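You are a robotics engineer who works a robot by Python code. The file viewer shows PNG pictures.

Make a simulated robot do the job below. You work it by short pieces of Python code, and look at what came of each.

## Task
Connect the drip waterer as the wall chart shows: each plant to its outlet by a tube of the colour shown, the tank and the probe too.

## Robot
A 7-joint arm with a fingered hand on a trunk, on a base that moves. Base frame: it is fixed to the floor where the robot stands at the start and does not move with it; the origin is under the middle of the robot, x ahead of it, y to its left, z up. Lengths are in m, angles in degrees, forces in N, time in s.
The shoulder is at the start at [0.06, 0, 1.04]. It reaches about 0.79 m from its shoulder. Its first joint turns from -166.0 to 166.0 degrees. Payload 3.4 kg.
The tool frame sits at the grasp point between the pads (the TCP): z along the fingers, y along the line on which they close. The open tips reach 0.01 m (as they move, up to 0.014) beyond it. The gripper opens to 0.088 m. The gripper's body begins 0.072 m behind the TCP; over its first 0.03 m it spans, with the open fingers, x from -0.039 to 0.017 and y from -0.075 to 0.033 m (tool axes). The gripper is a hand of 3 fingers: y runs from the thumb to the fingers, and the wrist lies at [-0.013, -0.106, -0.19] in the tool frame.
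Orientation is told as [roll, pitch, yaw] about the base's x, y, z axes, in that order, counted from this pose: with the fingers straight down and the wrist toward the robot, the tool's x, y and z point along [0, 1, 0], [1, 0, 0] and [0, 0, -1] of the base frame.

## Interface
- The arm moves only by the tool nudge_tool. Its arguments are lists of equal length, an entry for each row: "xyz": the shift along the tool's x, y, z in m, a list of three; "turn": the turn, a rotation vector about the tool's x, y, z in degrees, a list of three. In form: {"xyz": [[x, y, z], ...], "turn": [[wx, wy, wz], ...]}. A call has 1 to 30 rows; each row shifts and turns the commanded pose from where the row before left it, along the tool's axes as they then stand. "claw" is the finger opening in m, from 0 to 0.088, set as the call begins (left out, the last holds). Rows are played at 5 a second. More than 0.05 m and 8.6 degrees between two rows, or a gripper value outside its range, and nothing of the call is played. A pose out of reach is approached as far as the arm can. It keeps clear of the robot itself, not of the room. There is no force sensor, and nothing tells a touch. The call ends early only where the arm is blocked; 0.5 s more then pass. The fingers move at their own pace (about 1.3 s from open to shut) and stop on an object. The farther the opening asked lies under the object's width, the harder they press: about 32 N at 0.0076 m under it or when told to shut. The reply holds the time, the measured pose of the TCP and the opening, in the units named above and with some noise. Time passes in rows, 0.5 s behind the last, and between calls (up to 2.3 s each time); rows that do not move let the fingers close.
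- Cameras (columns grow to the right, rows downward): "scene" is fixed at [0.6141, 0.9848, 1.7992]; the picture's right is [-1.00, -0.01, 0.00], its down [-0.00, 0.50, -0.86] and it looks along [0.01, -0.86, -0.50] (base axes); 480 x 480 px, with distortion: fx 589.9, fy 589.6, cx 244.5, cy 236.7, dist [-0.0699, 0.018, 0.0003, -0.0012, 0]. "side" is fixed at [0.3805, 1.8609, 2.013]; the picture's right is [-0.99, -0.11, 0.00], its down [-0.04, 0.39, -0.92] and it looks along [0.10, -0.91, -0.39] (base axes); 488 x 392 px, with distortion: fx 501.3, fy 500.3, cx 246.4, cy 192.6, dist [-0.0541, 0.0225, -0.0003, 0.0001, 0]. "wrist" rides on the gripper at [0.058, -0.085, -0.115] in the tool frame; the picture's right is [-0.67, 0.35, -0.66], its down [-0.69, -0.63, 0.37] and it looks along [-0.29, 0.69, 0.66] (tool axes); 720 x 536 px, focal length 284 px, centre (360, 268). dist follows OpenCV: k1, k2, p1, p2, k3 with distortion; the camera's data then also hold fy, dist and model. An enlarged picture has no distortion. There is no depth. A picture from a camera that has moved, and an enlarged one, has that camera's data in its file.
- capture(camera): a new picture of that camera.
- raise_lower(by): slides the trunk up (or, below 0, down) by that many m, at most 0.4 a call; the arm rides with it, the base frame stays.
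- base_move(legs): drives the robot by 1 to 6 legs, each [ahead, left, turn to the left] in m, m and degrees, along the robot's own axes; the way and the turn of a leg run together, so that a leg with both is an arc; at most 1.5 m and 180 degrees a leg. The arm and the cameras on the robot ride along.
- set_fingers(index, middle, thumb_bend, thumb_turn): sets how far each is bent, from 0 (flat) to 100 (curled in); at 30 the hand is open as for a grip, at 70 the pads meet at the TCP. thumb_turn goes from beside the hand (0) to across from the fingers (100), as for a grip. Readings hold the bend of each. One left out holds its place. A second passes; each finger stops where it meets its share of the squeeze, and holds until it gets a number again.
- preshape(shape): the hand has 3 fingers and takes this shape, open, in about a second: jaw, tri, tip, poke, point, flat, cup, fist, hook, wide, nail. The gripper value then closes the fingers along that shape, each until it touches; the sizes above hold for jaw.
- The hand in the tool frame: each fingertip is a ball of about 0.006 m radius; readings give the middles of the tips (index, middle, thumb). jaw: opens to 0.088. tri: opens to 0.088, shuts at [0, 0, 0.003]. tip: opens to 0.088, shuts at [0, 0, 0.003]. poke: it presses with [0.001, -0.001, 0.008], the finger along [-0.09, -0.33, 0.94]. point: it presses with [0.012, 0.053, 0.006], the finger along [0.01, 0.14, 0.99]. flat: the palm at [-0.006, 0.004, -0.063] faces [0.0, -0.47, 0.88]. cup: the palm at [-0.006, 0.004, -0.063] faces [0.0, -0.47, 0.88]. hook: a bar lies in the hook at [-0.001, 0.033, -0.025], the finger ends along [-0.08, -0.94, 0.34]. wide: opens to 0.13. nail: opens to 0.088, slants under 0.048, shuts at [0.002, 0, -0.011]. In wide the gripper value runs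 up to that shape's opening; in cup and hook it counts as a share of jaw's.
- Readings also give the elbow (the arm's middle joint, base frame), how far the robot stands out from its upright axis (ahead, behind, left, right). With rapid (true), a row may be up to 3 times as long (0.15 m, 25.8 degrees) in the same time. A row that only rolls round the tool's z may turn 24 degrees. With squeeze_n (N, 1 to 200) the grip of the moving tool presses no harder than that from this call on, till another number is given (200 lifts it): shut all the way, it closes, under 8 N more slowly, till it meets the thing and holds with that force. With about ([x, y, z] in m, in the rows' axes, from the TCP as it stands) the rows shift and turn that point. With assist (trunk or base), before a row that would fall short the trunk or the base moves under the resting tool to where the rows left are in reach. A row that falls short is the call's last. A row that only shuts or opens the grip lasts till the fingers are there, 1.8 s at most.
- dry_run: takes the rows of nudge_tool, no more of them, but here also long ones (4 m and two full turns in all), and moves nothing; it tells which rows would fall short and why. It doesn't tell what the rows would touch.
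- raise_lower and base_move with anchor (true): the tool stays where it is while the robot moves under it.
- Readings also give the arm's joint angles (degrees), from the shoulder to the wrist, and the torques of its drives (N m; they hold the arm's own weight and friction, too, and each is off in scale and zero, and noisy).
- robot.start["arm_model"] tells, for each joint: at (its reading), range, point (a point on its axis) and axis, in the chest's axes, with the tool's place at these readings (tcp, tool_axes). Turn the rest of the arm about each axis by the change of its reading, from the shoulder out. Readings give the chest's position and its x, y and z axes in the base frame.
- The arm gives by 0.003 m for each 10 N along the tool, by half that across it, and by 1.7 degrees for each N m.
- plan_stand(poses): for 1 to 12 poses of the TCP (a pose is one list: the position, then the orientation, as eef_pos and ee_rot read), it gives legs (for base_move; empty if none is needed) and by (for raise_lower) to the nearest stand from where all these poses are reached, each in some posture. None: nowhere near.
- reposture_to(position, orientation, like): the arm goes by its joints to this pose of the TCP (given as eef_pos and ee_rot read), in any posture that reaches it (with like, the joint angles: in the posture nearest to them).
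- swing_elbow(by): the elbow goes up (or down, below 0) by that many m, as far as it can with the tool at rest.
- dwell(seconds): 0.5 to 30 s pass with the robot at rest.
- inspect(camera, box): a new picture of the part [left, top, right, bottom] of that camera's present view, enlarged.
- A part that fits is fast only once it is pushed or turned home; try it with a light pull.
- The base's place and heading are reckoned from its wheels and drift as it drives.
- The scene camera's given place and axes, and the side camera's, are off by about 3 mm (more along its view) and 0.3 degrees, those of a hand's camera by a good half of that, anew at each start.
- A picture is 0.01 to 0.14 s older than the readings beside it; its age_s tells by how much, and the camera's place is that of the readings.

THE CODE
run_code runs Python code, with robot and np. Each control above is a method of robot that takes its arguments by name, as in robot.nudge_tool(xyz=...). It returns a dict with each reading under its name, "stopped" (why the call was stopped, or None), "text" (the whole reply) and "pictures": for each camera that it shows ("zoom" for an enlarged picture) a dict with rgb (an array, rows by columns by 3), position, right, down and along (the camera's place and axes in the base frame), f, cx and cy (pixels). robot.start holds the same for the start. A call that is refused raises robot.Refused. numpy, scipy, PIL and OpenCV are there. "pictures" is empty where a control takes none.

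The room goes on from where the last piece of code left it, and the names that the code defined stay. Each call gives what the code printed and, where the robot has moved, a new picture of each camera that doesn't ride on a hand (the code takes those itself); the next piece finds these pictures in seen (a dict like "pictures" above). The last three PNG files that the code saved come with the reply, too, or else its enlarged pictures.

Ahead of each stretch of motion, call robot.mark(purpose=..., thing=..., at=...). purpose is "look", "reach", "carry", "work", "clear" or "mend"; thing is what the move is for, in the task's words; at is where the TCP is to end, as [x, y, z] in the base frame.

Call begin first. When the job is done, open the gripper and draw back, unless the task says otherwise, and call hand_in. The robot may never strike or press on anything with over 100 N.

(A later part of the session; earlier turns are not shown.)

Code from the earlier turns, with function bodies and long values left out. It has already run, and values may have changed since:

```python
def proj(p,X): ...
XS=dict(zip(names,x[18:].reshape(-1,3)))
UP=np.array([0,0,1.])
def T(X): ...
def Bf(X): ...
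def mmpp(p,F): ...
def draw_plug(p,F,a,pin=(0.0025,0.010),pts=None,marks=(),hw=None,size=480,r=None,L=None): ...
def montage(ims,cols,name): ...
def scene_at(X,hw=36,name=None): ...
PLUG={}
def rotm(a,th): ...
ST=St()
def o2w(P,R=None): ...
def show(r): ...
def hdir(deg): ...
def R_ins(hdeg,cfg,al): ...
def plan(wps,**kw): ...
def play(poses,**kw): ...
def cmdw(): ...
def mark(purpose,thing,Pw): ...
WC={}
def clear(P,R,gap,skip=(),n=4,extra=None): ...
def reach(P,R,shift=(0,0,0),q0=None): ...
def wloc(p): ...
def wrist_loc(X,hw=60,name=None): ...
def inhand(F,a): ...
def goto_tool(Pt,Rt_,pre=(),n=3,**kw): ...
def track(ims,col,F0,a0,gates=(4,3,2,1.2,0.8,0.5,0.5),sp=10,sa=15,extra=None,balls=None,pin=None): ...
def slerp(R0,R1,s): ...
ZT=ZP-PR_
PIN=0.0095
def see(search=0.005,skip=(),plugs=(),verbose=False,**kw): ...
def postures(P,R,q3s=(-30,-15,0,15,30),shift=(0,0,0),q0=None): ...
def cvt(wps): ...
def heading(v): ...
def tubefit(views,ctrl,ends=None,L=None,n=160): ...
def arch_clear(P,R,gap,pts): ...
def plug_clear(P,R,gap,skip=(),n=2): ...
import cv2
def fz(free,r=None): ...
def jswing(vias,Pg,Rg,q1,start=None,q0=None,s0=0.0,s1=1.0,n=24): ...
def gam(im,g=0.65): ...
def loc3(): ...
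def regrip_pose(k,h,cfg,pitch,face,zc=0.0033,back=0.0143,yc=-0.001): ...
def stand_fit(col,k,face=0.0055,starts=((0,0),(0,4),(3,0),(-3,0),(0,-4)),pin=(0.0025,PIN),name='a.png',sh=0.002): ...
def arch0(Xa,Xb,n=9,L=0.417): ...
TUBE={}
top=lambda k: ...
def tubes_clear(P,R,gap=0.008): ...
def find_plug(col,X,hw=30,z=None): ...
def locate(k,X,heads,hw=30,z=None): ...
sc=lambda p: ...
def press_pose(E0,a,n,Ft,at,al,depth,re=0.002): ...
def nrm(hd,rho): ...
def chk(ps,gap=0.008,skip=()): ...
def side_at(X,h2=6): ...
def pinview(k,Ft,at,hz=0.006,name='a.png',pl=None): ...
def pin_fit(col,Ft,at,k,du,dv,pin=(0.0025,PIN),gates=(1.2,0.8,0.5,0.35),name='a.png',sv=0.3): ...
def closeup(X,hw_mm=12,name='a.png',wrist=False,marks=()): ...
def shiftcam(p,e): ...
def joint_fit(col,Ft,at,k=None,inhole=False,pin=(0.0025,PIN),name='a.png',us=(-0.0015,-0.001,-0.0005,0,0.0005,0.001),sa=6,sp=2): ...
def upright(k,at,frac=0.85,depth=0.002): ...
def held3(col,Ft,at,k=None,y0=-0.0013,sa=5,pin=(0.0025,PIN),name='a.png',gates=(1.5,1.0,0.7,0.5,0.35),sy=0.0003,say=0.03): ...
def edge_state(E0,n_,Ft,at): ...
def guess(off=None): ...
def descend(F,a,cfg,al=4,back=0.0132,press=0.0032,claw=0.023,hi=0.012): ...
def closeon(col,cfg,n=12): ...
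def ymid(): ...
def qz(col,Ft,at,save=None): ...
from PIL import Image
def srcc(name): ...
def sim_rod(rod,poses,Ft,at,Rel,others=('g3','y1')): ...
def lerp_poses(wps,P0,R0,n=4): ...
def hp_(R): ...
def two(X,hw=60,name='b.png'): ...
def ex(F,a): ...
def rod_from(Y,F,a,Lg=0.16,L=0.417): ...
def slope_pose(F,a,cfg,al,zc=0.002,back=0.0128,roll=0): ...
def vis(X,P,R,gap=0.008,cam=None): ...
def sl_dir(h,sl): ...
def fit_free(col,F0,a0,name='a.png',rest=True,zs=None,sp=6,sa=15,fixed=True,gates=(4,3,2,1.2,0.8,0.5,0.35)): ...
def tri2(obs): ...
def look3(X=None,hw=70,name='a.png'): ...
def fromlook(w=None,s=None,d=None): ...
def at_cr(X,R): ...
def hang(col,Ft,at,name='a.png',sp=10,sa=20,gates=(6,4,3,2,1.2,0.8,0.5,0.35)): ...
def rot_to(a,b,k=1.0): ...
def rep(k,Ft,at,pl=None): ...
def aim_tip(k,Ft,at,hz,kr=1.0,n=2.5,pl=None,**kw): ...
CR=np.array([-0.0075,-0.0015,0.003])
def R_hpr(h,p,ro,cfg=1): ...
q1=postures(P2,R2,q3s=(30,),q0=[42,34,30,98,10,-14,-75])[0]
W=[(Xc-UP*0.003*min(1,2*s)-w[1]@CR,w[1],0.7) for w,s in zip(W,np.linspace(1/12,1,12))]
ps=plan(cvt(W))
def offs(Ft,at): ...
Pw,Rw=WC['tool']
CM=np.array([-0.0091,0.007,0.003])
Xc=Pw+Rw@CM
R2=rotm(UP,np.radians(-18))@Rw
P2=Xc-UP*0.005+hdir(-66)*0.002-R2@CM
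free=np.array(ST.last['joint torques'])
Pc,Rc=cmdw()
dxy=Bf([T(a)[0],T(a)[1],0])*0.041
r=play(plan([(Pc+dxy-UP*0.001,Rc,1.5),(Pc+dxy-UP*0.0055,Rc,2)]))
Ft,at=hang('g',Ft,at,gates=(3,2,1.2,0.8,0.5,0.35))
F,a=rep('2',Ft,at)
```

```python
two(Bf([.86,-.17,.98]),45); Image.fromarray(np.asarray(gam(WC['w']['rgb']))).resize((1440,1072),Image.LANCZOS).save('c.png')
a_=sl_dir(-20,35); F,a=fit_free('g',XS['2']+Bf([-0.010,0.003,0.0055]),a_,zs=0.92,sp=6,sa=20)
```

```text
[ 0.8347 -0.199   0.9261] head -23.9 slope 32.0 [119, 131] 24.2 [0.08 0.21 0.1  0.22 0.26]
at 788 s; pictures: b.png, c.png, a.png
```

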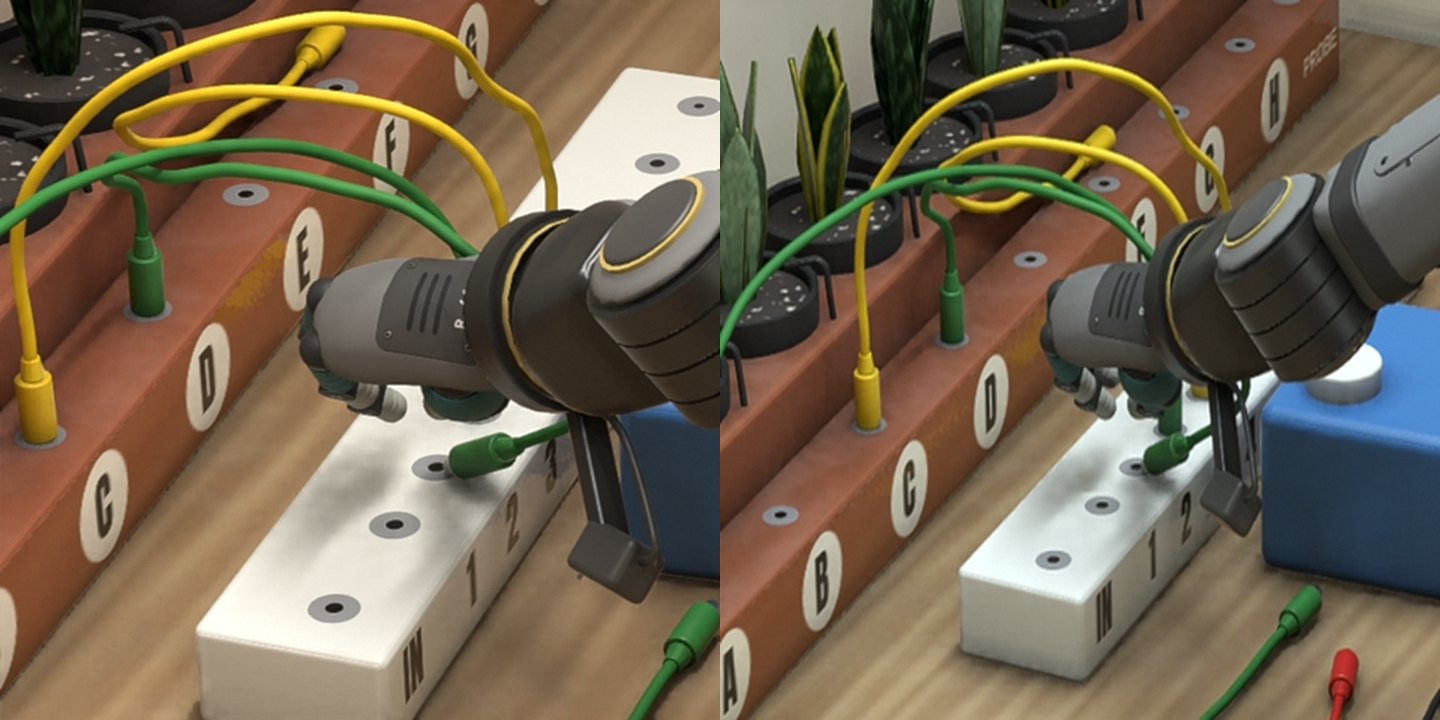

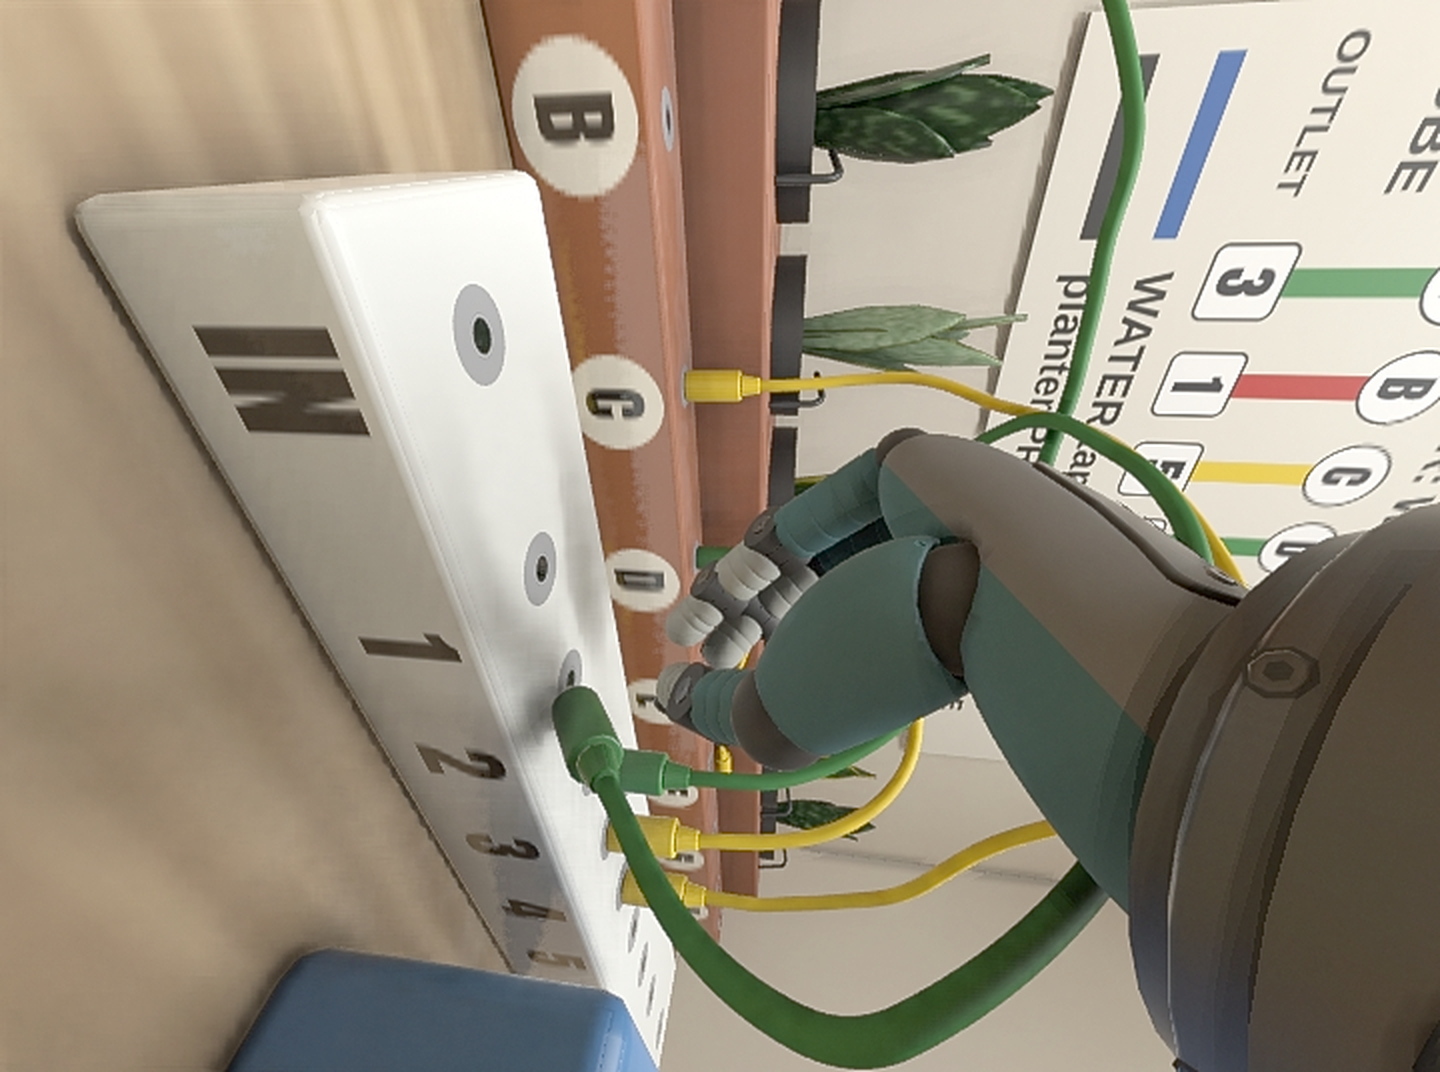

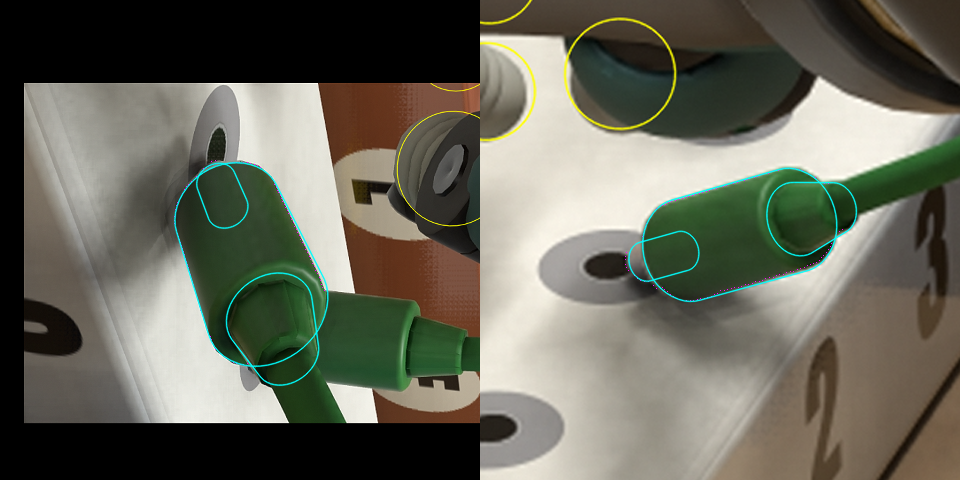

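```python
Fs,as_=F.copy(),a.copy(); PLUG['g1a']=(Fs,as_); w_=wloc(WC['w']); Pw,Rw=WC['tool']
ps_=scene_at(Bf([.86,-.17,.98]),45); pd_=side_at(Bf([.86,-.17,.98]),29)
Wp=np.array([(610,795),(640,865),(690,945),(750,1005),(830,1042),(900,1025),(980,985),(1090,885),(1200,550),(1160,490),(1090,435),(1040,420),(990,432)])/2
S=np.array([(145,228),(138,190),(112,165),(160,173),(230,170),(310,178),(380,200),(430,225),(460,248),(520,443),(560,430)])/1.5
D_=(np.array([(950,262),(948,230),(930,210),(935,187),(1000,186),(1060,196),(1110,218),(1140,245),(1195,435),(1243,400)])-[720,0])*[488/720,392/720]
c0=[XS['D']+UP*0.032,Bf([.98,-.245,1.0]),Bf([.96,-.20,1.03]),Bf([.92,-.17,1.055]),Bf([.865,-.165,1.06]),Bf([.815,-.17,1.045]),Bf([.78,-.175,1.01]),Bf([.775,-.18,.97]),Fs-0.032*as_]
Y=tubefit([(ps_,S),(pd_,D_),(w_,Wp)],c0,{0:c0[0],8:c0[8]},L=0.425); print(np.round(T(Y[::8]),3)); TUBE['g1']=Y; print(tubes_clear(Pw,Rw))
ims=[]
for p in(w_,ps_):
    im=np.asarray(p['rgb']).copy(); cv2.polylines(im,[proj(p,Y).astype(np.int32)],False,(255,0,255),1); ims.append(np.asarray(Image.fromarray(im).resize((int(im.shape[1]*700/im.shape[0]),700))))
Image.fromarray(np.hstack(ims)).save('a.png')
```

```text
cost 30.1 L 0.419
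[[ 0.982 -0.262  0.962]
 [ 0.977 -0.256  0.978]
 [ 0.976 -0.246  0.991]
 [ 0.977 -0.233  1.001]
 [ 0.976 -0.218  1.011]
 [ 0.973 -0.204  1.02 ]
 [ 0.965 -0.191  1.028]
 [ 0.954 -0.179  1.037]
 [ 0.94  -0.167  1.044]
 [ 0.925 -0.156  1.05 ]
 [ 0.908 -0.149  1.056]
 [ 0.887 -0.147  1.06 ]
 [ 0.865 -0.147  1.062]
 [ 0.843 -0.148  1.058]
 [ 0.823 -0.15   1.048]
 [ 0.803 -0.153  1.035]
 [ 0.786 -0.16   1.02 ]
 [ 0.773 -0.168  1.002]
 [ 0.771 -0.177  0.983]
 [ 0.784 -0.184  0.962]]
[('g3', 'ttip', np.float64(39.5)), ('y2', 'mtip', np.float64(77.2)), ('y1', 'palm', np.float64(75.4)), ('g1', 'palm', np.float64(-9.7))]
at 788 s; pictures: a.png
```

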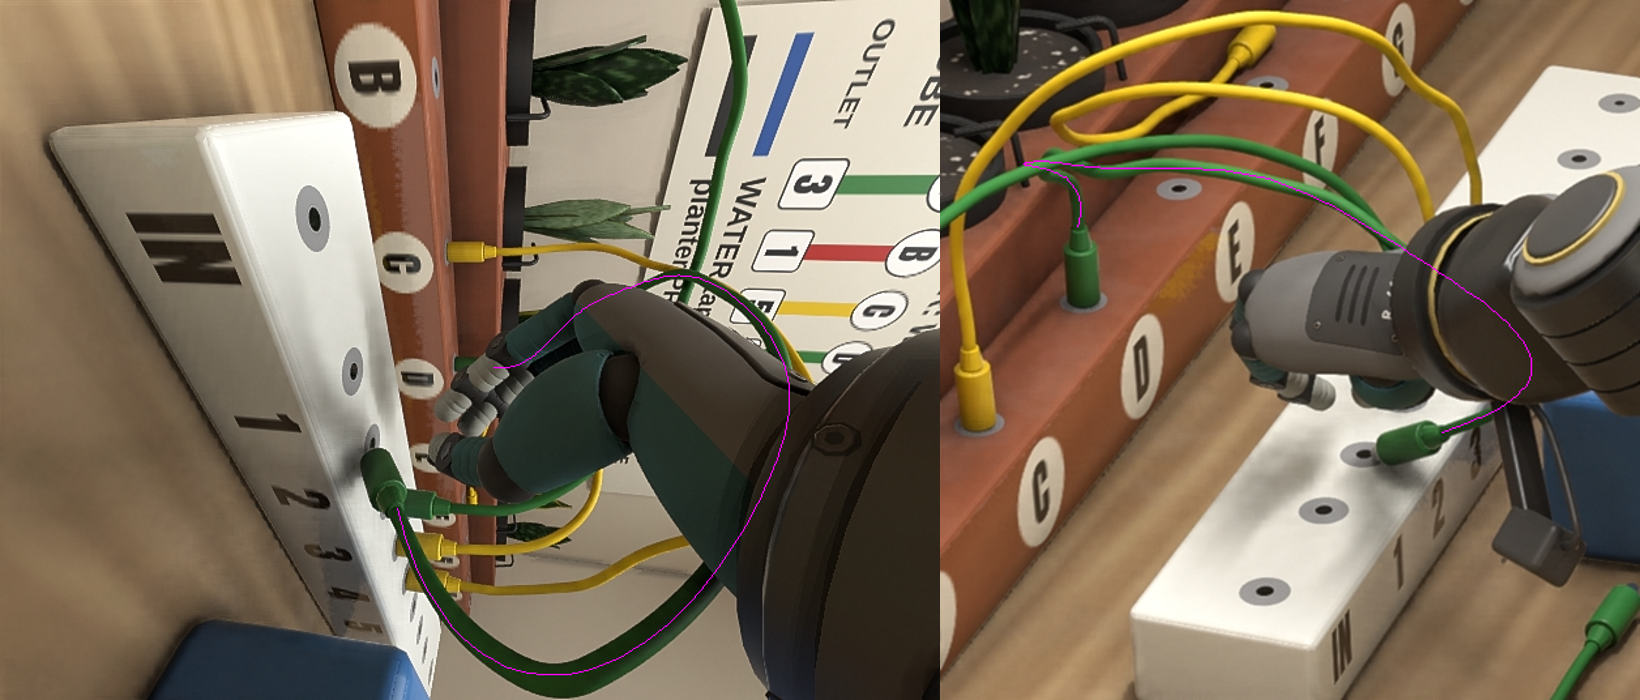

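```python
Rup=rot_to(as_,-UP); rows=[]
for cfg in(1,-1):
  for al in(0,12,45,60,75,90):
    for ro in range(-180,180,10):
        P,R=slope_pose(Fs,as_,cfg,al,0.003,back=0.0135 if al<30 else 0.0165,roll=ro); c=[x for x in clear(P,R,0.018,n=6) if x[0] not in()]
        tp=((P+np.array([[.005,.015,.003],[-.0097,.015,.003],[0,-.015,.003]])@R.T))
        rc=reach(P,R)[0]
        if c[0][1]<-1.0 or rc>0.57: continue
        Ru=Rup@R; Pu=XS['2']+UP*0.009-Ru@(R.T@(Fs-P)); best=None
        for sp in(0,-20,20,-40,40,-60,60):
            Q=rotm(UP,np.radians(sp)); R3=Q@Ru; P3=XS['2']+Q@(Pu-XS['2']); wr=np.linalg.norm(P3+R3@np.array([-0.013,-0.106,-0.19])-Bf([.272,0,1.044]))
            if wr<0.565 and clear(P3-UP*0.004,R3,0.008,n=1)[0][1]>0: best=(sp,round(wr,3),hp_(R3)); break
        rows.append((cfg,al,ro,c[0],rc,hp_(R),arch_clear(P,R,0.018,Y[:-6]),best))
for x in rows:
    if x[-1] or x[1]<30: print(x)
```

```text
(1, 45, -40, ('ttip-pump', 0.3), np.float64(0.52), [-79, 57, 33, -180], ('palm', np.float64(2.1)), (40, np.float64(0.562), [-124, 45, 0, -124]))
(1, 45, -30, ('ttip-pump', 2.2), np.float64(0.53), [-76, 63, 25, -187], ('palm', np.float64(-1.6)), (60, np.float64(0.534), [-114, 45, 0, -114]))
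(1, 45, -20, ('ttip-pump', 4.2), np.float64(0.54), [-68, 70, 17, -193], ('palm', np.float64(-4.5)), (60, np.float64(0.562), [-124, 45, 0, -124]))
(1, 60, -50, ('ttip-pump', -0.9), np.float64(0.46), [-58, 47, 41, -172], ('palm', np.float64(-6.8)), (40, np.float64(0.525), [-114, 60, 0, -114]))
(1, 60, -40, ('ttip-pump', 0.7), np.float64(0.472), [-55, 52, 33, -180], ('palm', np.float64(-9.8)), (40, np.float64(0.545), [-124, 60, 0, -124]))
(1, 60, -30, ('ttip-pump', 2.6), np.float64(0.482), [-50, 56, 25, -187], ('palm', np.float64(-10.7)), (60, np.float64(0.525), [-114, 60, 0, -114]))
(1, 60, -20, ('ttip-pump', 4.6), np.float64(0.492), [-43, 59, 17, -193], ('palm', np.float64(-12.9)), (60, np.float64(0.545), [-124, 60, 0, -124]))
(1, 75, -50, ('ttip-pump', -0.6), np.float64(0.421), [-39, 41, 41, -172], ('palm', np.float64(-13.1)), (20, np.float64(0.543), [-134, 75, 0, -134]))
(1, 75, -40, ('ttip-pump', 1.1), np.float64(0.431), [-37, 43, 33, -180], ('palm', np.float64(-12.1)), (20, np.float64(0.56), [-144, 75, 0, -144]))
(1, 75, -30, ('ttip-pump', 3.0), np.float64(0.441), [-34, 45, 25, -187], ('palm', np.float64(-10.9)), (40, np.float64(0.543), [-134, 75, 0, -134]))
(1, 90, -160, ('thumb-tank', 1.1), np.float64(0.408), [-24, 32, 17, -35], ('palm', np.float64(-9.0)), (-20, np.float64(0.558), [-38, 90, 0, -64]))
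(1, 90, -150, ('flange-tank', 0.4), np.float64(0.399), [-24, 32, 25, -41], ('palm', np.float64(-12.2)), (-20, np.float64(0.543), [-38, 90, 0, -74]))
(1, 90, -120, ('ttip-pump', 0.3), np.float64(0.38), [-24, 32, 47, -66], ('palm', np.float64(-14.4)), (0, np.float64(0.53), [-18, 90, 0, -84]))
(1, 90, -110, ('ttip-pump', -0.5), np.float64(0.376), [-24, 32, 53, -79], ('palm', np.float64(-11.7)), (0, np.float64(0.521), [-18, 90, 0, -94]))
(1, 90, -50, ('ttip-pump', -0.2), np.float64(0.394), [-24, 32, 41, -172], ('palm', np.float64(-13.0)), (20, np.float64(0.519), [2, 90, 0, -134]))
(1, 90, -40, ('ttip-pump', 1.5), np.float64(0.402), [-24, 32, 33, -180], ('palm', np.float64(-11.8)), (20, np.float64(0.527), [2, 90, 0, -144]))
(-1, 60, -150, ('mtip-pump', -0.3), np.float64(0.468), [-38, 5, -25, -221], ('index', np.float64(19.9)), (20, np.float64(0.551), [-34, 60, 0, -214]))
(-1, 60, -140, ('mtip-pump', -0.6), np.float64(0.48), [-43, 8, -33, -228], ('index', np.float64(21.1)), (40, np.float64(0.527), [-24, 60, 0, -204]))
(-1, 75, 40, ('thumb-tank', 1.3), np.float64(0.421), [-11, 43, 33, -48], ('palm', np.float64(-15.9)), (-20, np.float64(0.556), [96, 75, 0, -84]))
(-1, 75, 130, ('ttip-pump', 0.0), np.float64(0.385), [-12, 22, 41, -172], ('palm', np.float64(1.6)), (40, np.float64(0.51), [66, 75, 0, -114]))
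(-1, 90, 20, ('thumb-tank', 1.1), np.float64(0.408), [-24, 32, 17, -35], ('palm', np.float64(-9.0)), (-20, np.float64(0.558), [-38, 90, 0, -64]))
(-1, 90, 30, ('flange-tank', 0.4), np.float64(0.399), [-24, 32, 25, -41], ('palm', np.float64(-12.2)), (-20, np.float64(0.543), [-38, 90, 0, -74]))
(-1, 90, 60, ('ttip-pump', 0.3), np.float64(0.38), [-24, 32, 47, -66], ('palm', np.float64(-14.4)), (0, np.float64(0.53), [-18, 90, 0, -84]))
(-1, 90, 70, ('ttip-pump', -0.5), np.float64(0.376), [-24, 32, 53, -79], ('palm', np.float64(-11.7)), (0, np.float64(0.521), [-18, 90, 0, -94]))
(-1, 90, 130, ('ttip-pump', -0.2), np.float64(0.394), [-24, 32, 41, -172], ('palm', np.float64(-13.0)), (20, np.float64(0.519), [2, 90, 0, -134]))
(-1, 90, 140, ('ttip-pump', 1.5), np.float64(0.402), [-24, 32, 33, -180], ('palm', np.float64(-11.8)), (20, np.float64(0.527), [2, 90, 0, -144]))
at 788 s; pictures: none, as the robot has not moved
```

```python
Pw,Rw=WC['tool']; P2=Pw+Bf([-0.01,0.10,0.0]); mark('mend','green tube plug on the pump: draw out of the loop to grip anew',P2)
chk(plan(cvt([(P2,Rw,4)])),0.008)
r=goto_tool(P2,Rw,pre=[(Pw+Bf([0,0.03,-0.003]),Rw,2)],n=3,claw=0.024,squeeze_n=5); see(skip=('2',)); ps_,pd_=two(Bf([.86,-.17,.98]),45); F,a=fit_free('g',Fs,as_,zs=0.92,sp=6,sa=20)
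```

```text
qcost (np.float64(2.601822887558164), np.float64(42.431052516440886), np.float64(30.7), 8.270802803972878e-05, [24, 35, 32, 99, 65, -43, -109])
sim (6, [('ttip-pump', 25.2), ('itip-pump', 27.8), ('thumb-pump', 28.6), ('index-pump', 34.0)], [24, 35, 32, 99, 65, -43, -109], 0.0001)
tubes {'g3': ('ttip', 45.8), 'y2': ('mtip', 83.4), 'y1': ('palm', 79.5), 'g1': ('palm', -3.1)}
t 790.0 stopped None TCP(dtz) [ 0.8429 -0.0918  0.9582] off cmd mm [0.6 1.2 1.3] deg [ 0.3  0.4 -0.1] gap 0.0223
  q [23.7, 35.0, 32.5, 98.8, 66.4, -43.0, -109.9] tq [0.2, -9.31, 2.12, -6.43, -0.3, -0.26, 0.03] elbow [ 0.4376 -0.0584  1.239 ] tips [[0.0051, 0.0182, 0.0036], [-0.0087, 0.0171, 0.0028], [-0.0007, -0.0188, 0.0029]] [59.0, 60.0, 60.0, 100.0]
loc [] cost 0 tool-reading mm [-1.  -1.1  0.8] tool-cmd [-0.4  0.1  2.1] sd [1. 1. 1.] rot [0. 0. 0.]
[ 0.8473 -0.2088  0.9262] head -16.2 slope 25.5 [31, 12] 9.0 [0.14 0.75 0.19 0.58 0.81]
at 790 s; pictures: scene, side, b.png, a.png
```

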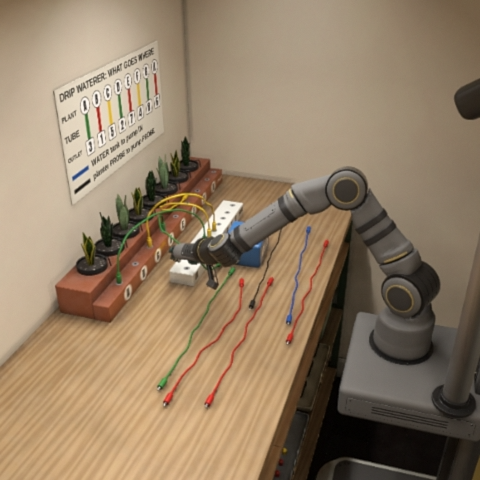

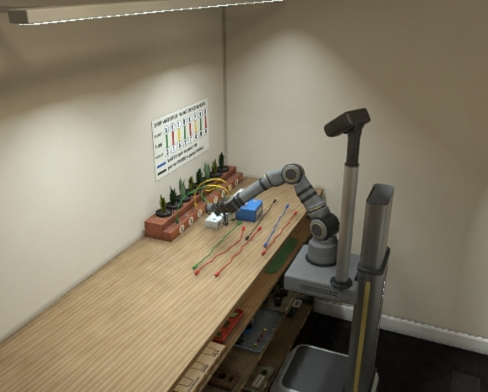

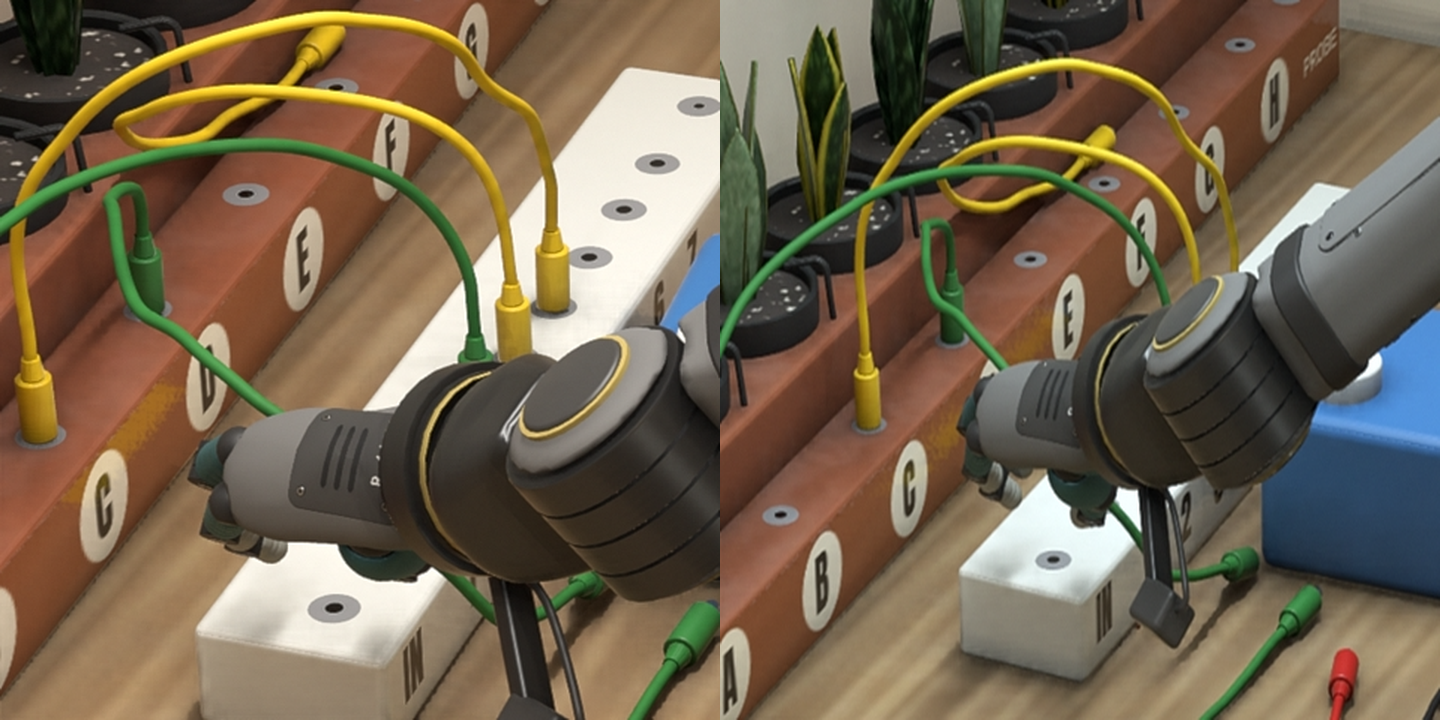

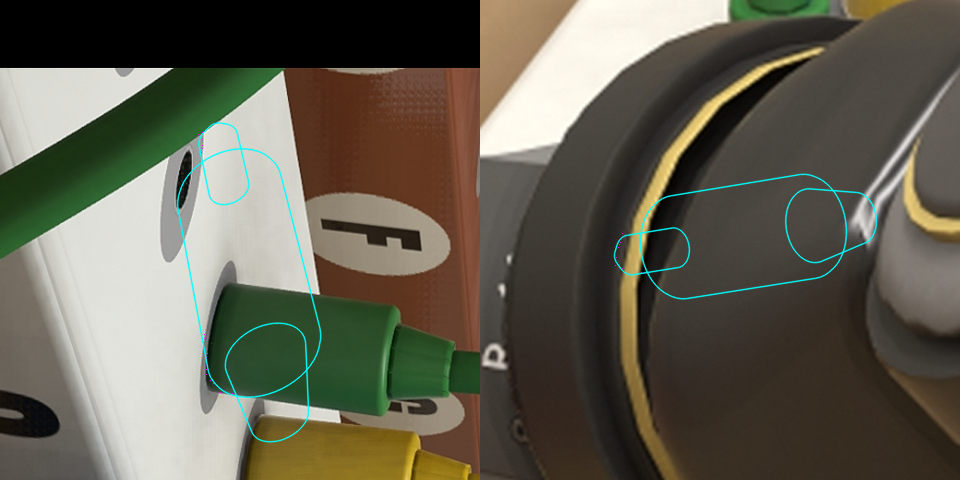

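```python
guess(); ps_=scene_at(Bf([.86,-.15,.94]),40); pd_=side_at(Bf([.86,-.15,.94]),26)
Image.fromarray(np.asarray(ps_['rgb'])).resize((960,960),Image.LANCZOS).save('a.png'); Image.fromarray(np.asarray(pd_['rgb'])).resize((976,784),Image.LANCZOS).save('b.png')
Image.fromarray(np.asarray(gam(WC['w']['rgb']))).resize((1440,1072),Image.LANCZOS).save('c.png')
```

```text
loc [] cost 0 tool-reading mm [-1.  -1.1  0.8] tool-cmd [-0.4  0.1  2.1] sd [1. 1. 1.] rot [0. 0. 0.]
at 790 s; pictures: a.png, b.png, c.png
```

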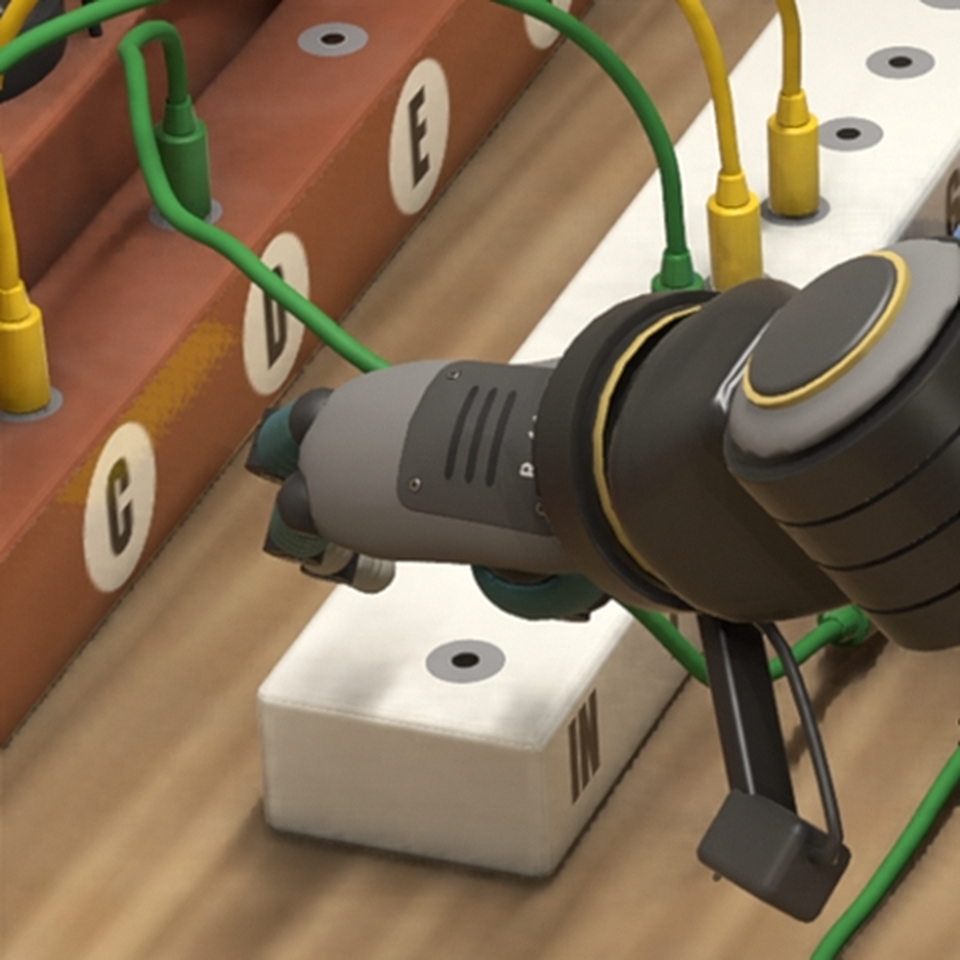

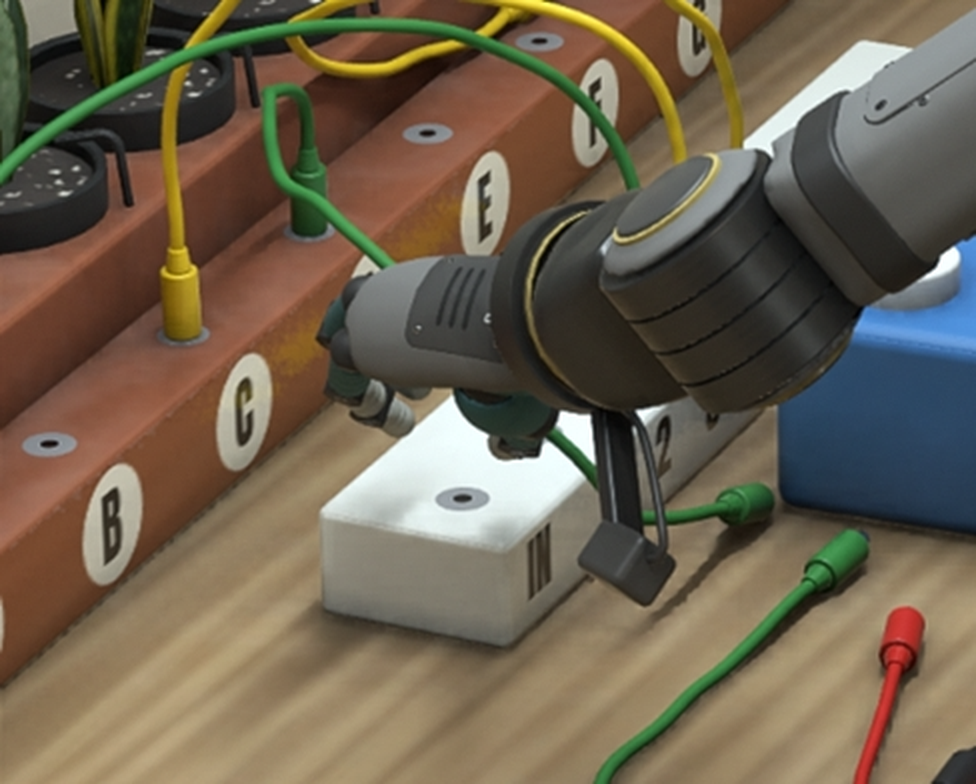

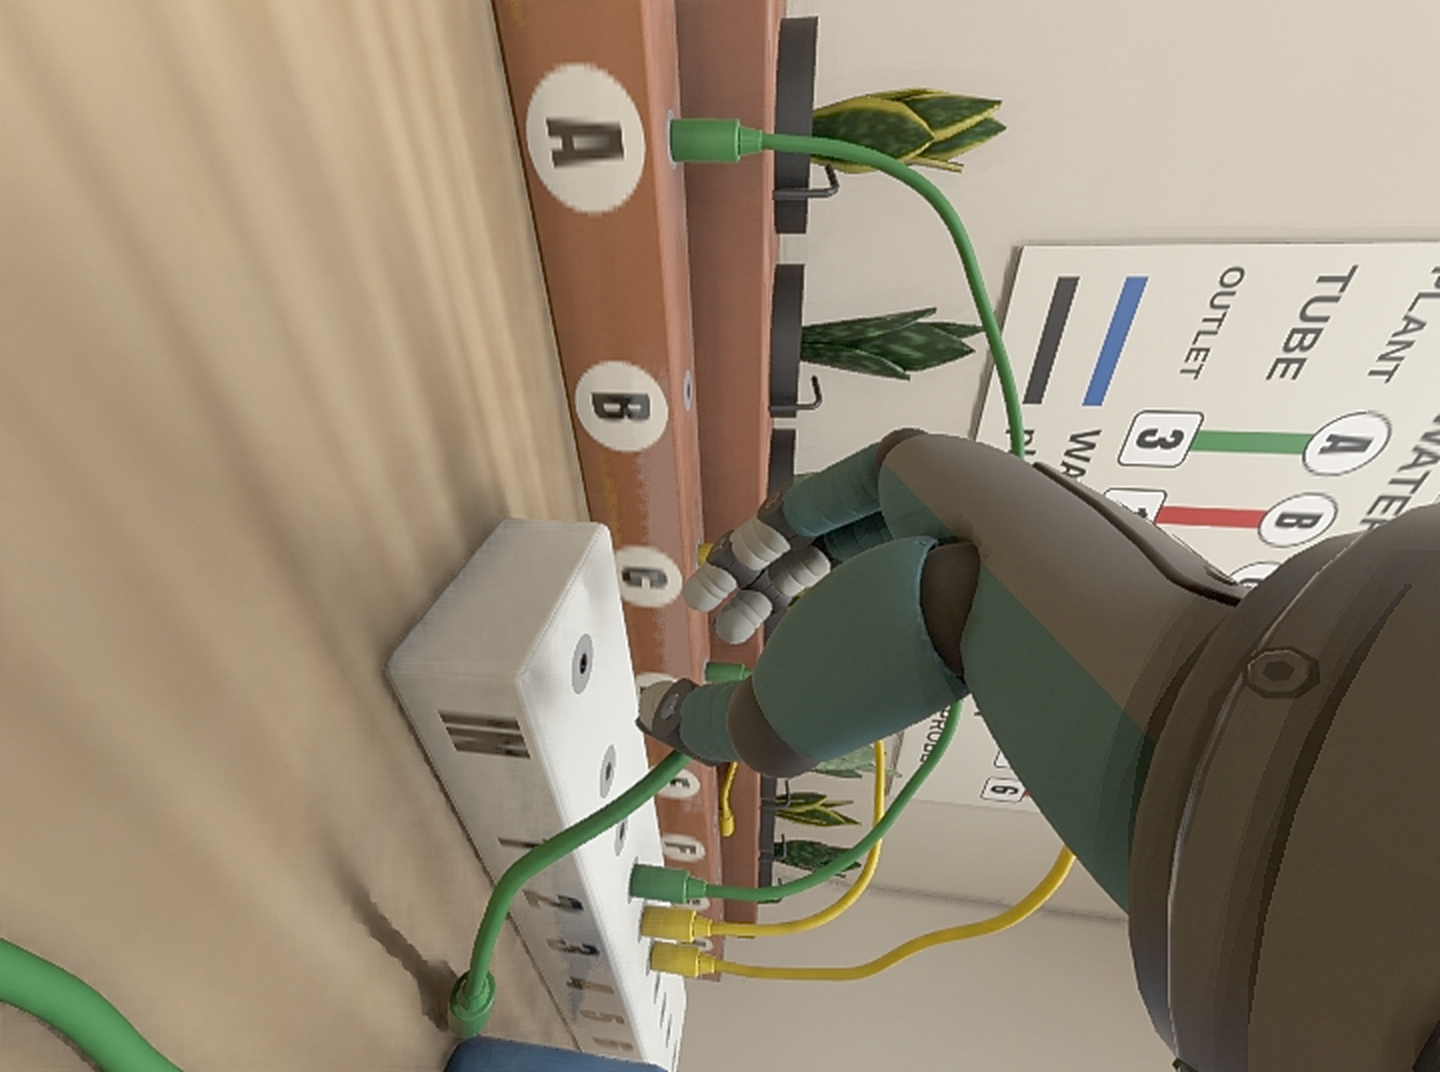

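```python
w_=wloc(WC['w']); Tg=tri2([(pd_,718/2,510/2),(w_,477/2,980/2)]); print(T(Tg))
best=None
for h in(-100,-120):
    a_=sl_dir(h,22); Pw,Rw=WC['tool']; F0=Tg+0.032*a_; M=F0-0.012*a_; ims=[wrist_loc(M,40),side_at(M,7)]
    def ex(F,a):
        lo=min((F+(PIN-0.0022)*a)[2]-0.0025,F[2]-0.0065*np.sqrt(1-a[2]**2)); return np.array([(lo-ZT)/0.0004])
    F,a,u=track(ims,'g',F0,a_,gates=(5,4,3,2,1.2,0.8,0.5),sp=10,sa=30,extra=ex); print(np.round(T(F),4),round(heading(a),1),round(np.degrees(np.arcsin(-a[2])),1),WC['ne'],round(WC['so'].cost,1))
Fs,as_=F.copy(),a.copy(); PLUG['g1a']=(Fs,as_)
Wp=np.array([(680,762),(640,795),(590,828),(540,858),(505,892),(485,935),(477,975)])/2
S=np.array([(177,95),(172,45),(150,32),(128,50),(138,120),(160,195),(215,240),(290,300),(370,362),(640,612),(700,672),(790,662),(820,635)])/2
D_=np.array([(308,145),(303,102),(272,95),(272,150),(290,188),(340,222),(385,262),(555,435),(590,475),(650,518),(705,512)])/2
c0=[XS['D']+UP*0.032,Bf([.975,-.23,.99]),Bf([.965,-.18,.985]),Bf([.93,-.14,.975]),Bf([.885,-.115,.96]),Bf([.84,-.10,.945]),Bf([.80,-.10,.925]),Bf([.785,-.125,.91]),Fs-0.032*as_]
Y=tubefit([(ps_,S),(pd_,D_),(w_,Wp)],c0,{0:c0[0],8:c0[8]},L=0.42); print(np.round(T(Y[::8]),3)); TUBE['g1']=Y; print(tubes_clear(Pw,Rw,0.024))
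montage([draw_plug(q,F,a,hw=28/mmpp(q,F),pin=(0.0025,PIN)) for q in ims],2,'a.png')
```

```text
[ 0.787  -0.1785  0.8945]
[ 0.7859 -0.2074  0.8841] -88.1 20.3 [99, 48] 18.6
[ 0.7733 -0.2104  0.885 ] -132.0 8.9 [74, 28] 18.7
cost 39.2 L 0.415
[[ 0.981 -0.262  0.962]
 [ 0.978 -0.247  0.988]
 [ 0.973 -0.228  1.   ]
 [ 0.965 -0.206  1.004]
 [ 0.955 -0.184  1.003]
 [ 0.942 -0.163  1.001]
 [ 0.926 -0.146  1.002]
 [ 0.908 -0.132  1.003]
 [ 0.89  -0.12   1.001]
 [ 0.871 -0.11   0.996]
 [ 0.852 -0.104  0.988]
 [ 0.835 -0.101  0.977]
 [ 0.82  -0.101  0.963]
 [ 0.808 -0.103  0.949]
 [ 0.798 -0.108  0.934]
 [ 0.791 -0.116  0.921]
 [ 0.786 -0.129  0.913]
 [ 0.783 -0.145  0.907]
 [ 0.784 -0.162  0.902]
 [ 0.788 -0.177  0.896]]
[('g3', 'mid', np.float64(88.2)), ('y2', 'mid', np.float64(166.4)), ('y1', 'mid', np.float64(115.9)), ('g1', 'thumb', np.float64(2.7))]
at 790 s; pictures: a.png
```

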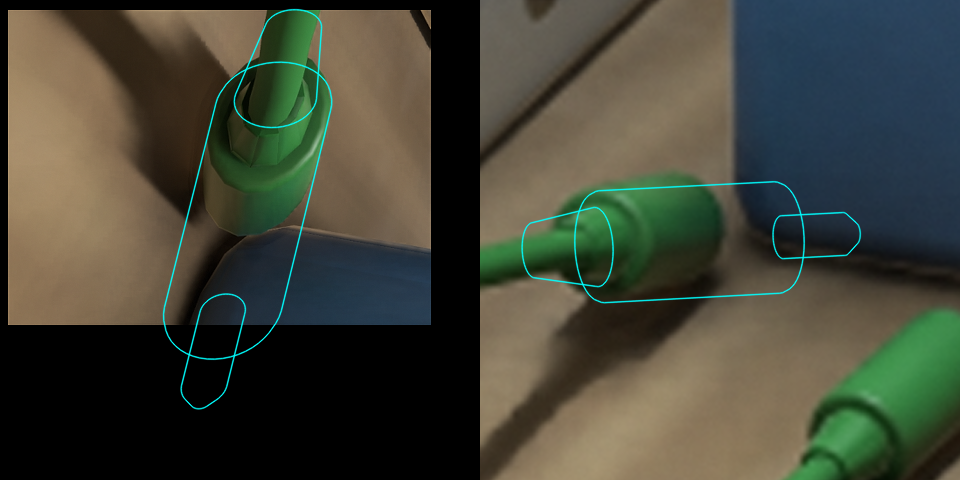

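```python
Fs=Bf([0.7859,-0.2074,0.8843]); as_=sl_dir(-88,20.3); PLUG['g1a']=(Fs,as_)
def cage_pose(F,a,cfg,al,roll,s=0.010,xc=-0.0022):
    P,R=slope_pose(F,a,cfg,al,roll=roll); return F-a*(0.032+s)-R@np.array([xc,0,0.003]),R
for al in(45,55):
  for ro in(-30,-15,0,15,30):
    P,R=cage_pose(Fs,as_,-1,al,ro); print(al,ro,hp_(R),clear(P,R,0.02,n=3),arch_clear(P,R,0.02,Y[:-14]),plug_clear(P,R,0.02,skip=('g1a',),n=1),reach(P,R)[:2])
for ps in(60,75,90):
  for ty in(0,15,25):
    R=rotm(hdir(ps),np.radians(-ty))@R_ins(ps,-1,72); P=XS['2']+UP*0.04-R@np.array([-0.002,0,0.003]); print(ps,ty,hp_(R),reach(P,R)[:2],clear(P-UP*0.015,R,0.004,n=2),[(a_,b_,float(c_)) for a_,b_,c_ in tubes_clear(P,R,0.004)[:3]])
```

```text
45 -30 [-126, 55, -28, -77] [('mid-pump', -20.0), ('index-pump', -6.8), ('mtip-table', 8.1)] ('palm', np.float64(6.2)) [('ttip-g2b', 20.4)] (np.float64(0.507), [50, 73, 81, 70, 90, -79, -172])
45 -15 [-111, 62, -14, -83] [('mid-pump', -12.5), ('index-pump', -4.3), ('mtip-pump', 11.9)] ('ttip', np.float64(6.5)) [('ttip-g2b', 17.1)] (np.float64(0.462), [45, 44, 45, 87, 117, -42, -172])
45 0 [-88, 65, 0, -88] [('mid-pump', -5.8), ('index-pump', -1.0), ('mtip-pump', 12.4)] ('ttip', np.float64(6.6)) [('ttip-g2b', 15.0)] (np.float64(0.418), [41, 34, 33, 101, 99, -23, -139])
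45 15 [-65, 62, 14, -93] [('mid-pump', 2.0), ('index-pump', 5.0), ('itip-pump', 11.9)] ('ttip', np.float64(6.8)) [('thumb-g2b', 11.4)] (np.float64(0.381), [42, 32, 33, 111, 51, -26, -83])
45 30 [-50, 55, 28, -99] [('index-pump', 9.0), ('mid-pump', 9.0), ('itip-pump', 12.2)] ('ttip', np.float64(7.0)) [('thumb-g2b', 9.4)] (np.float64(0.356), [44, 35, 35, 118, 29, -44, -55])
55 -30 [-114, 49, -28, -77] [('mid-pump', -18.4), ('index-pump', -4.8), ('mtip-table', 9.1)] ('palm', np.float64(-5.3)) [('ttip-g2b', 20.2)] (np.float64(0.488), [50, 65, 72, 78, 90, -72, -172])
55 -15 [-102, 53, -14, -83] [('mid-pump', -12.5), ('index-pump', -2.9), ('mtip-pump', 11.7)] ('palm', np.float64(-1.7)) [('ttip-g2b', 16.9)] (np.float64(0.447), [36, 39, 36, 92, 108, -38, -163])
55 0 [-88, 55, 0, -88] [('mid-pump', -5.7), ('index-pump', -1.4), ('mtip-pump', 12.4)] ('palm', np.float64(5.8)) [('thumb-g2b', 14.5)] (np.float64(0.41), [35, 34, 30, 103, 82, -31, -125])
55 15 [-74, 53, 14, -93] [('mid-pump', 1.9), ('index-pump', 3.4), ('itip-pump', 11.7)] ('ttip', np.float64(6.9)) [('thumb-g2b', 11.2)] (np.float64(0.381), [35, 33, 30, 111, 53, -38, -87])
55 30 [-62, 49, 28, -99] [('index-pump', 7.9), ('mid-pump', 9.0), ('itip-pump', 11.8)] ('ttip', np.float64(7.1)) [('thumb-g2b', 10.2)] (np.float64(0.363), [35, 36, 30, 116, 38, -54, -64])
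60 0 [60, 72, 0, -120] (np.float64(0.503), [57, 52, 55, 72, 134, -36, -145]) [('mid-tube3', 4.7), ('mid-plug3', 8.9)] [('g3', 'mid', -6.0), ('y2', 'mid', 24.1), ('y1', 'palm', 14.2)]
60 15 [21, 67, 15, -120] (np.float64(0.456), [58, 42, 47, 89, 107, -11, -114]) [('mid-tube3', 2.2), ('mid-plug3', 10.3)] [('g3', 'mid', -0.5), ('y2', 'mid', 35.0), ('y1', 'palm', 28.0)]
60 25 [8, 60, 25, -120] (np.float64(0.429), [64, 44, 53, 98, 35, -16, -49]) [('mid-tube3', 4.5), ('mid-plug3', 11.7)] [('g3', 'mid', 3.9), ('y2', 'mid', 40.2), ('y1', 'mid', 36.0)]
75 0 [75, 72, 0, -105] (np.float64(0.523), [59, 61, 64, 63, 140, -44, -170]) [('mid-tube3', 13.6), ('mtip-pump', 16.0)] [('g3', 'mid', -5.6), ('y2', 'mid', 20.4), ('y1', 'palm', 11.0)]
75 15 [36, 67, 15, -105] (np.float64(0.476), [72, 64, 74, 82, 117, -25, -157]) [('mid-tube3', 9.1), ('ttip-pump', 15.9)] [('g3', 'mid', -2.8), ('y2', 'mid', 31.7), ('y1', 'palm', 19.9)]
75 25 [23, 60, 25, -105] (np.float64(0.451), [70, 51, 57, 91, 42, 2, -72]) [('mid-tube3', 8.0), ('ttip-pump', 14.5)] [('g3', 'mid', 3.2), ('y2', 'mid', 38.1), ('y1', 'mid', 30.0)]
90 0 [90, 72, 0, -90] (np.float64(0.55), [53, 92, 117, 48, 90, -74, -172]) [('mtip-pump', 16.0), ('ttip-pump', 18.1)] [('g3', 'palm', -3.7), ('y2', 'palm', 16.2), ('y1', 'palm', 6.1)]
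90 15 [51, 67, 15, -90] (np.float64(0.508), [66, 100, 115, 70, 90, -58, -172]) [('mid-tube3', 15.4), ('ttip-pump', 15.9)] [('g3', 'mid', -6.1), ('y2', 'mid', 28.0), ('y1', 'palm', 13.7)]
90 25 [38, 60, 25, -90] (np.float64(0.486), [57, 48, 35, 79, 57, 30, -83]) [('thumb-tank', 12.0), ('mid-tube3', 12.5)] [('g3', 'mid', 0.4), ('y2', 'mid', 34.6), ('y1', 'palm', 20.9)]
at 790 s; pictures: none, as the robot has not moved
```

```python
Pw,Rw=WC['tool']; Pk,Rk=cage_pose(Fs,as_,-1,55,22); Ph=Pk-Rk[:,2]*0.025
wp=[(Bf([.815,-.065,.965]),Rw,2),(Bf([.76,-.085,.955]),slerp(Rw,Rk,0.6),2),(Bf([.752,-.135,.935]),Rk,2),(Ph,Rk,2)]; ps=plan(cvt(wp)); chk(ps,0.022); print([arch_clear(*o2w(*p),0.022,Y)[1] for p in ps],np.round(T(Ph),3))
```

```text
qcost (np.float64(8.57857693654229), np.float64(134.1560042943828), np.float64(43.0), 9.001563007228692e-05, [34, 29, 31, 116, 48, -44, -76])
sim (10, [('index-pump', 15.8), ('itip-pump', 16.9), ('mid-pump', 20.1), ('mtip-pump', 22.0), ('ttip-pump', 25.8)], [34, 29, 31, 116, 48, -44, -76], 0.0001)
tubes {'g3': ('mid', 84.9), 'y2': ('mid', 120.5), 'y1': ('mid', 121.8), 'g1': ('ttip', 2.6)}
[np.float64(2.6), np.float64(11.1), np.float64(14.9), np.float64(14.9), np.float64(23.1), np.float64(18.5), np.float64(20.0), np.float64(13.3), np.float64(10.7), np.float64(11.6)] [ 0.779 -0.15   0.92 ]
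at 790 s; pictures: none, as the robot has not moved
```

```python
mark('mend','green tube: cage it just behind its plug',Pk)
r=play(ps); free=np.array(r['joint torques']); guess(); Pw,Rw=WC['tool']
F,a=fit_free('g',Fs,as_,sp=8,sa=20,gates=(6,4,3,2,1.2,0.8,0.5,0.35)); wz,sz,dz=look3(Fs-0.03*as_,hw=80,name='b.png')
```

```text
t 792.7 stopped None TCP(dtz) [ 0.7792 -0.1505  0.9223] off cmd mm [0.9 1.  1.6] deg [-0.   0.2 -0.1] gap 0.0223
  q [33.5, 29.4, 30.9, 116.3, 48.9, -44.1, -76.8] tq [0.47, -7.88, 1.66, -5.89, -0.31, -0.53, 0.12] elbow [ 0.4099 -0.0738  1.2572] tips [[0.0051, 0.0182, 0.0036], [-0.0087, 0.0171, 0.0028], [-0.0007, -0.0188, 0.0029]] [59.0, 60.0, 60.0, 100.0]
loc ['IN', '1'] cost 0.2 tool-reading mm [-1.5  1.2 -0.5] tool-cmd [-0.6  2.2  1.2] sd [0.56 0.58 0.29] rot [ 0.04 -0.01 -0.02]
[ 0.7857 -0.2051  0.885 ] head -85.8 slope 0.8 [61, 53] 10.7 [0.07 0.3  0.14 0.43 0.34]
at 793 s; pictures: scene, side, a.png, b.png
```

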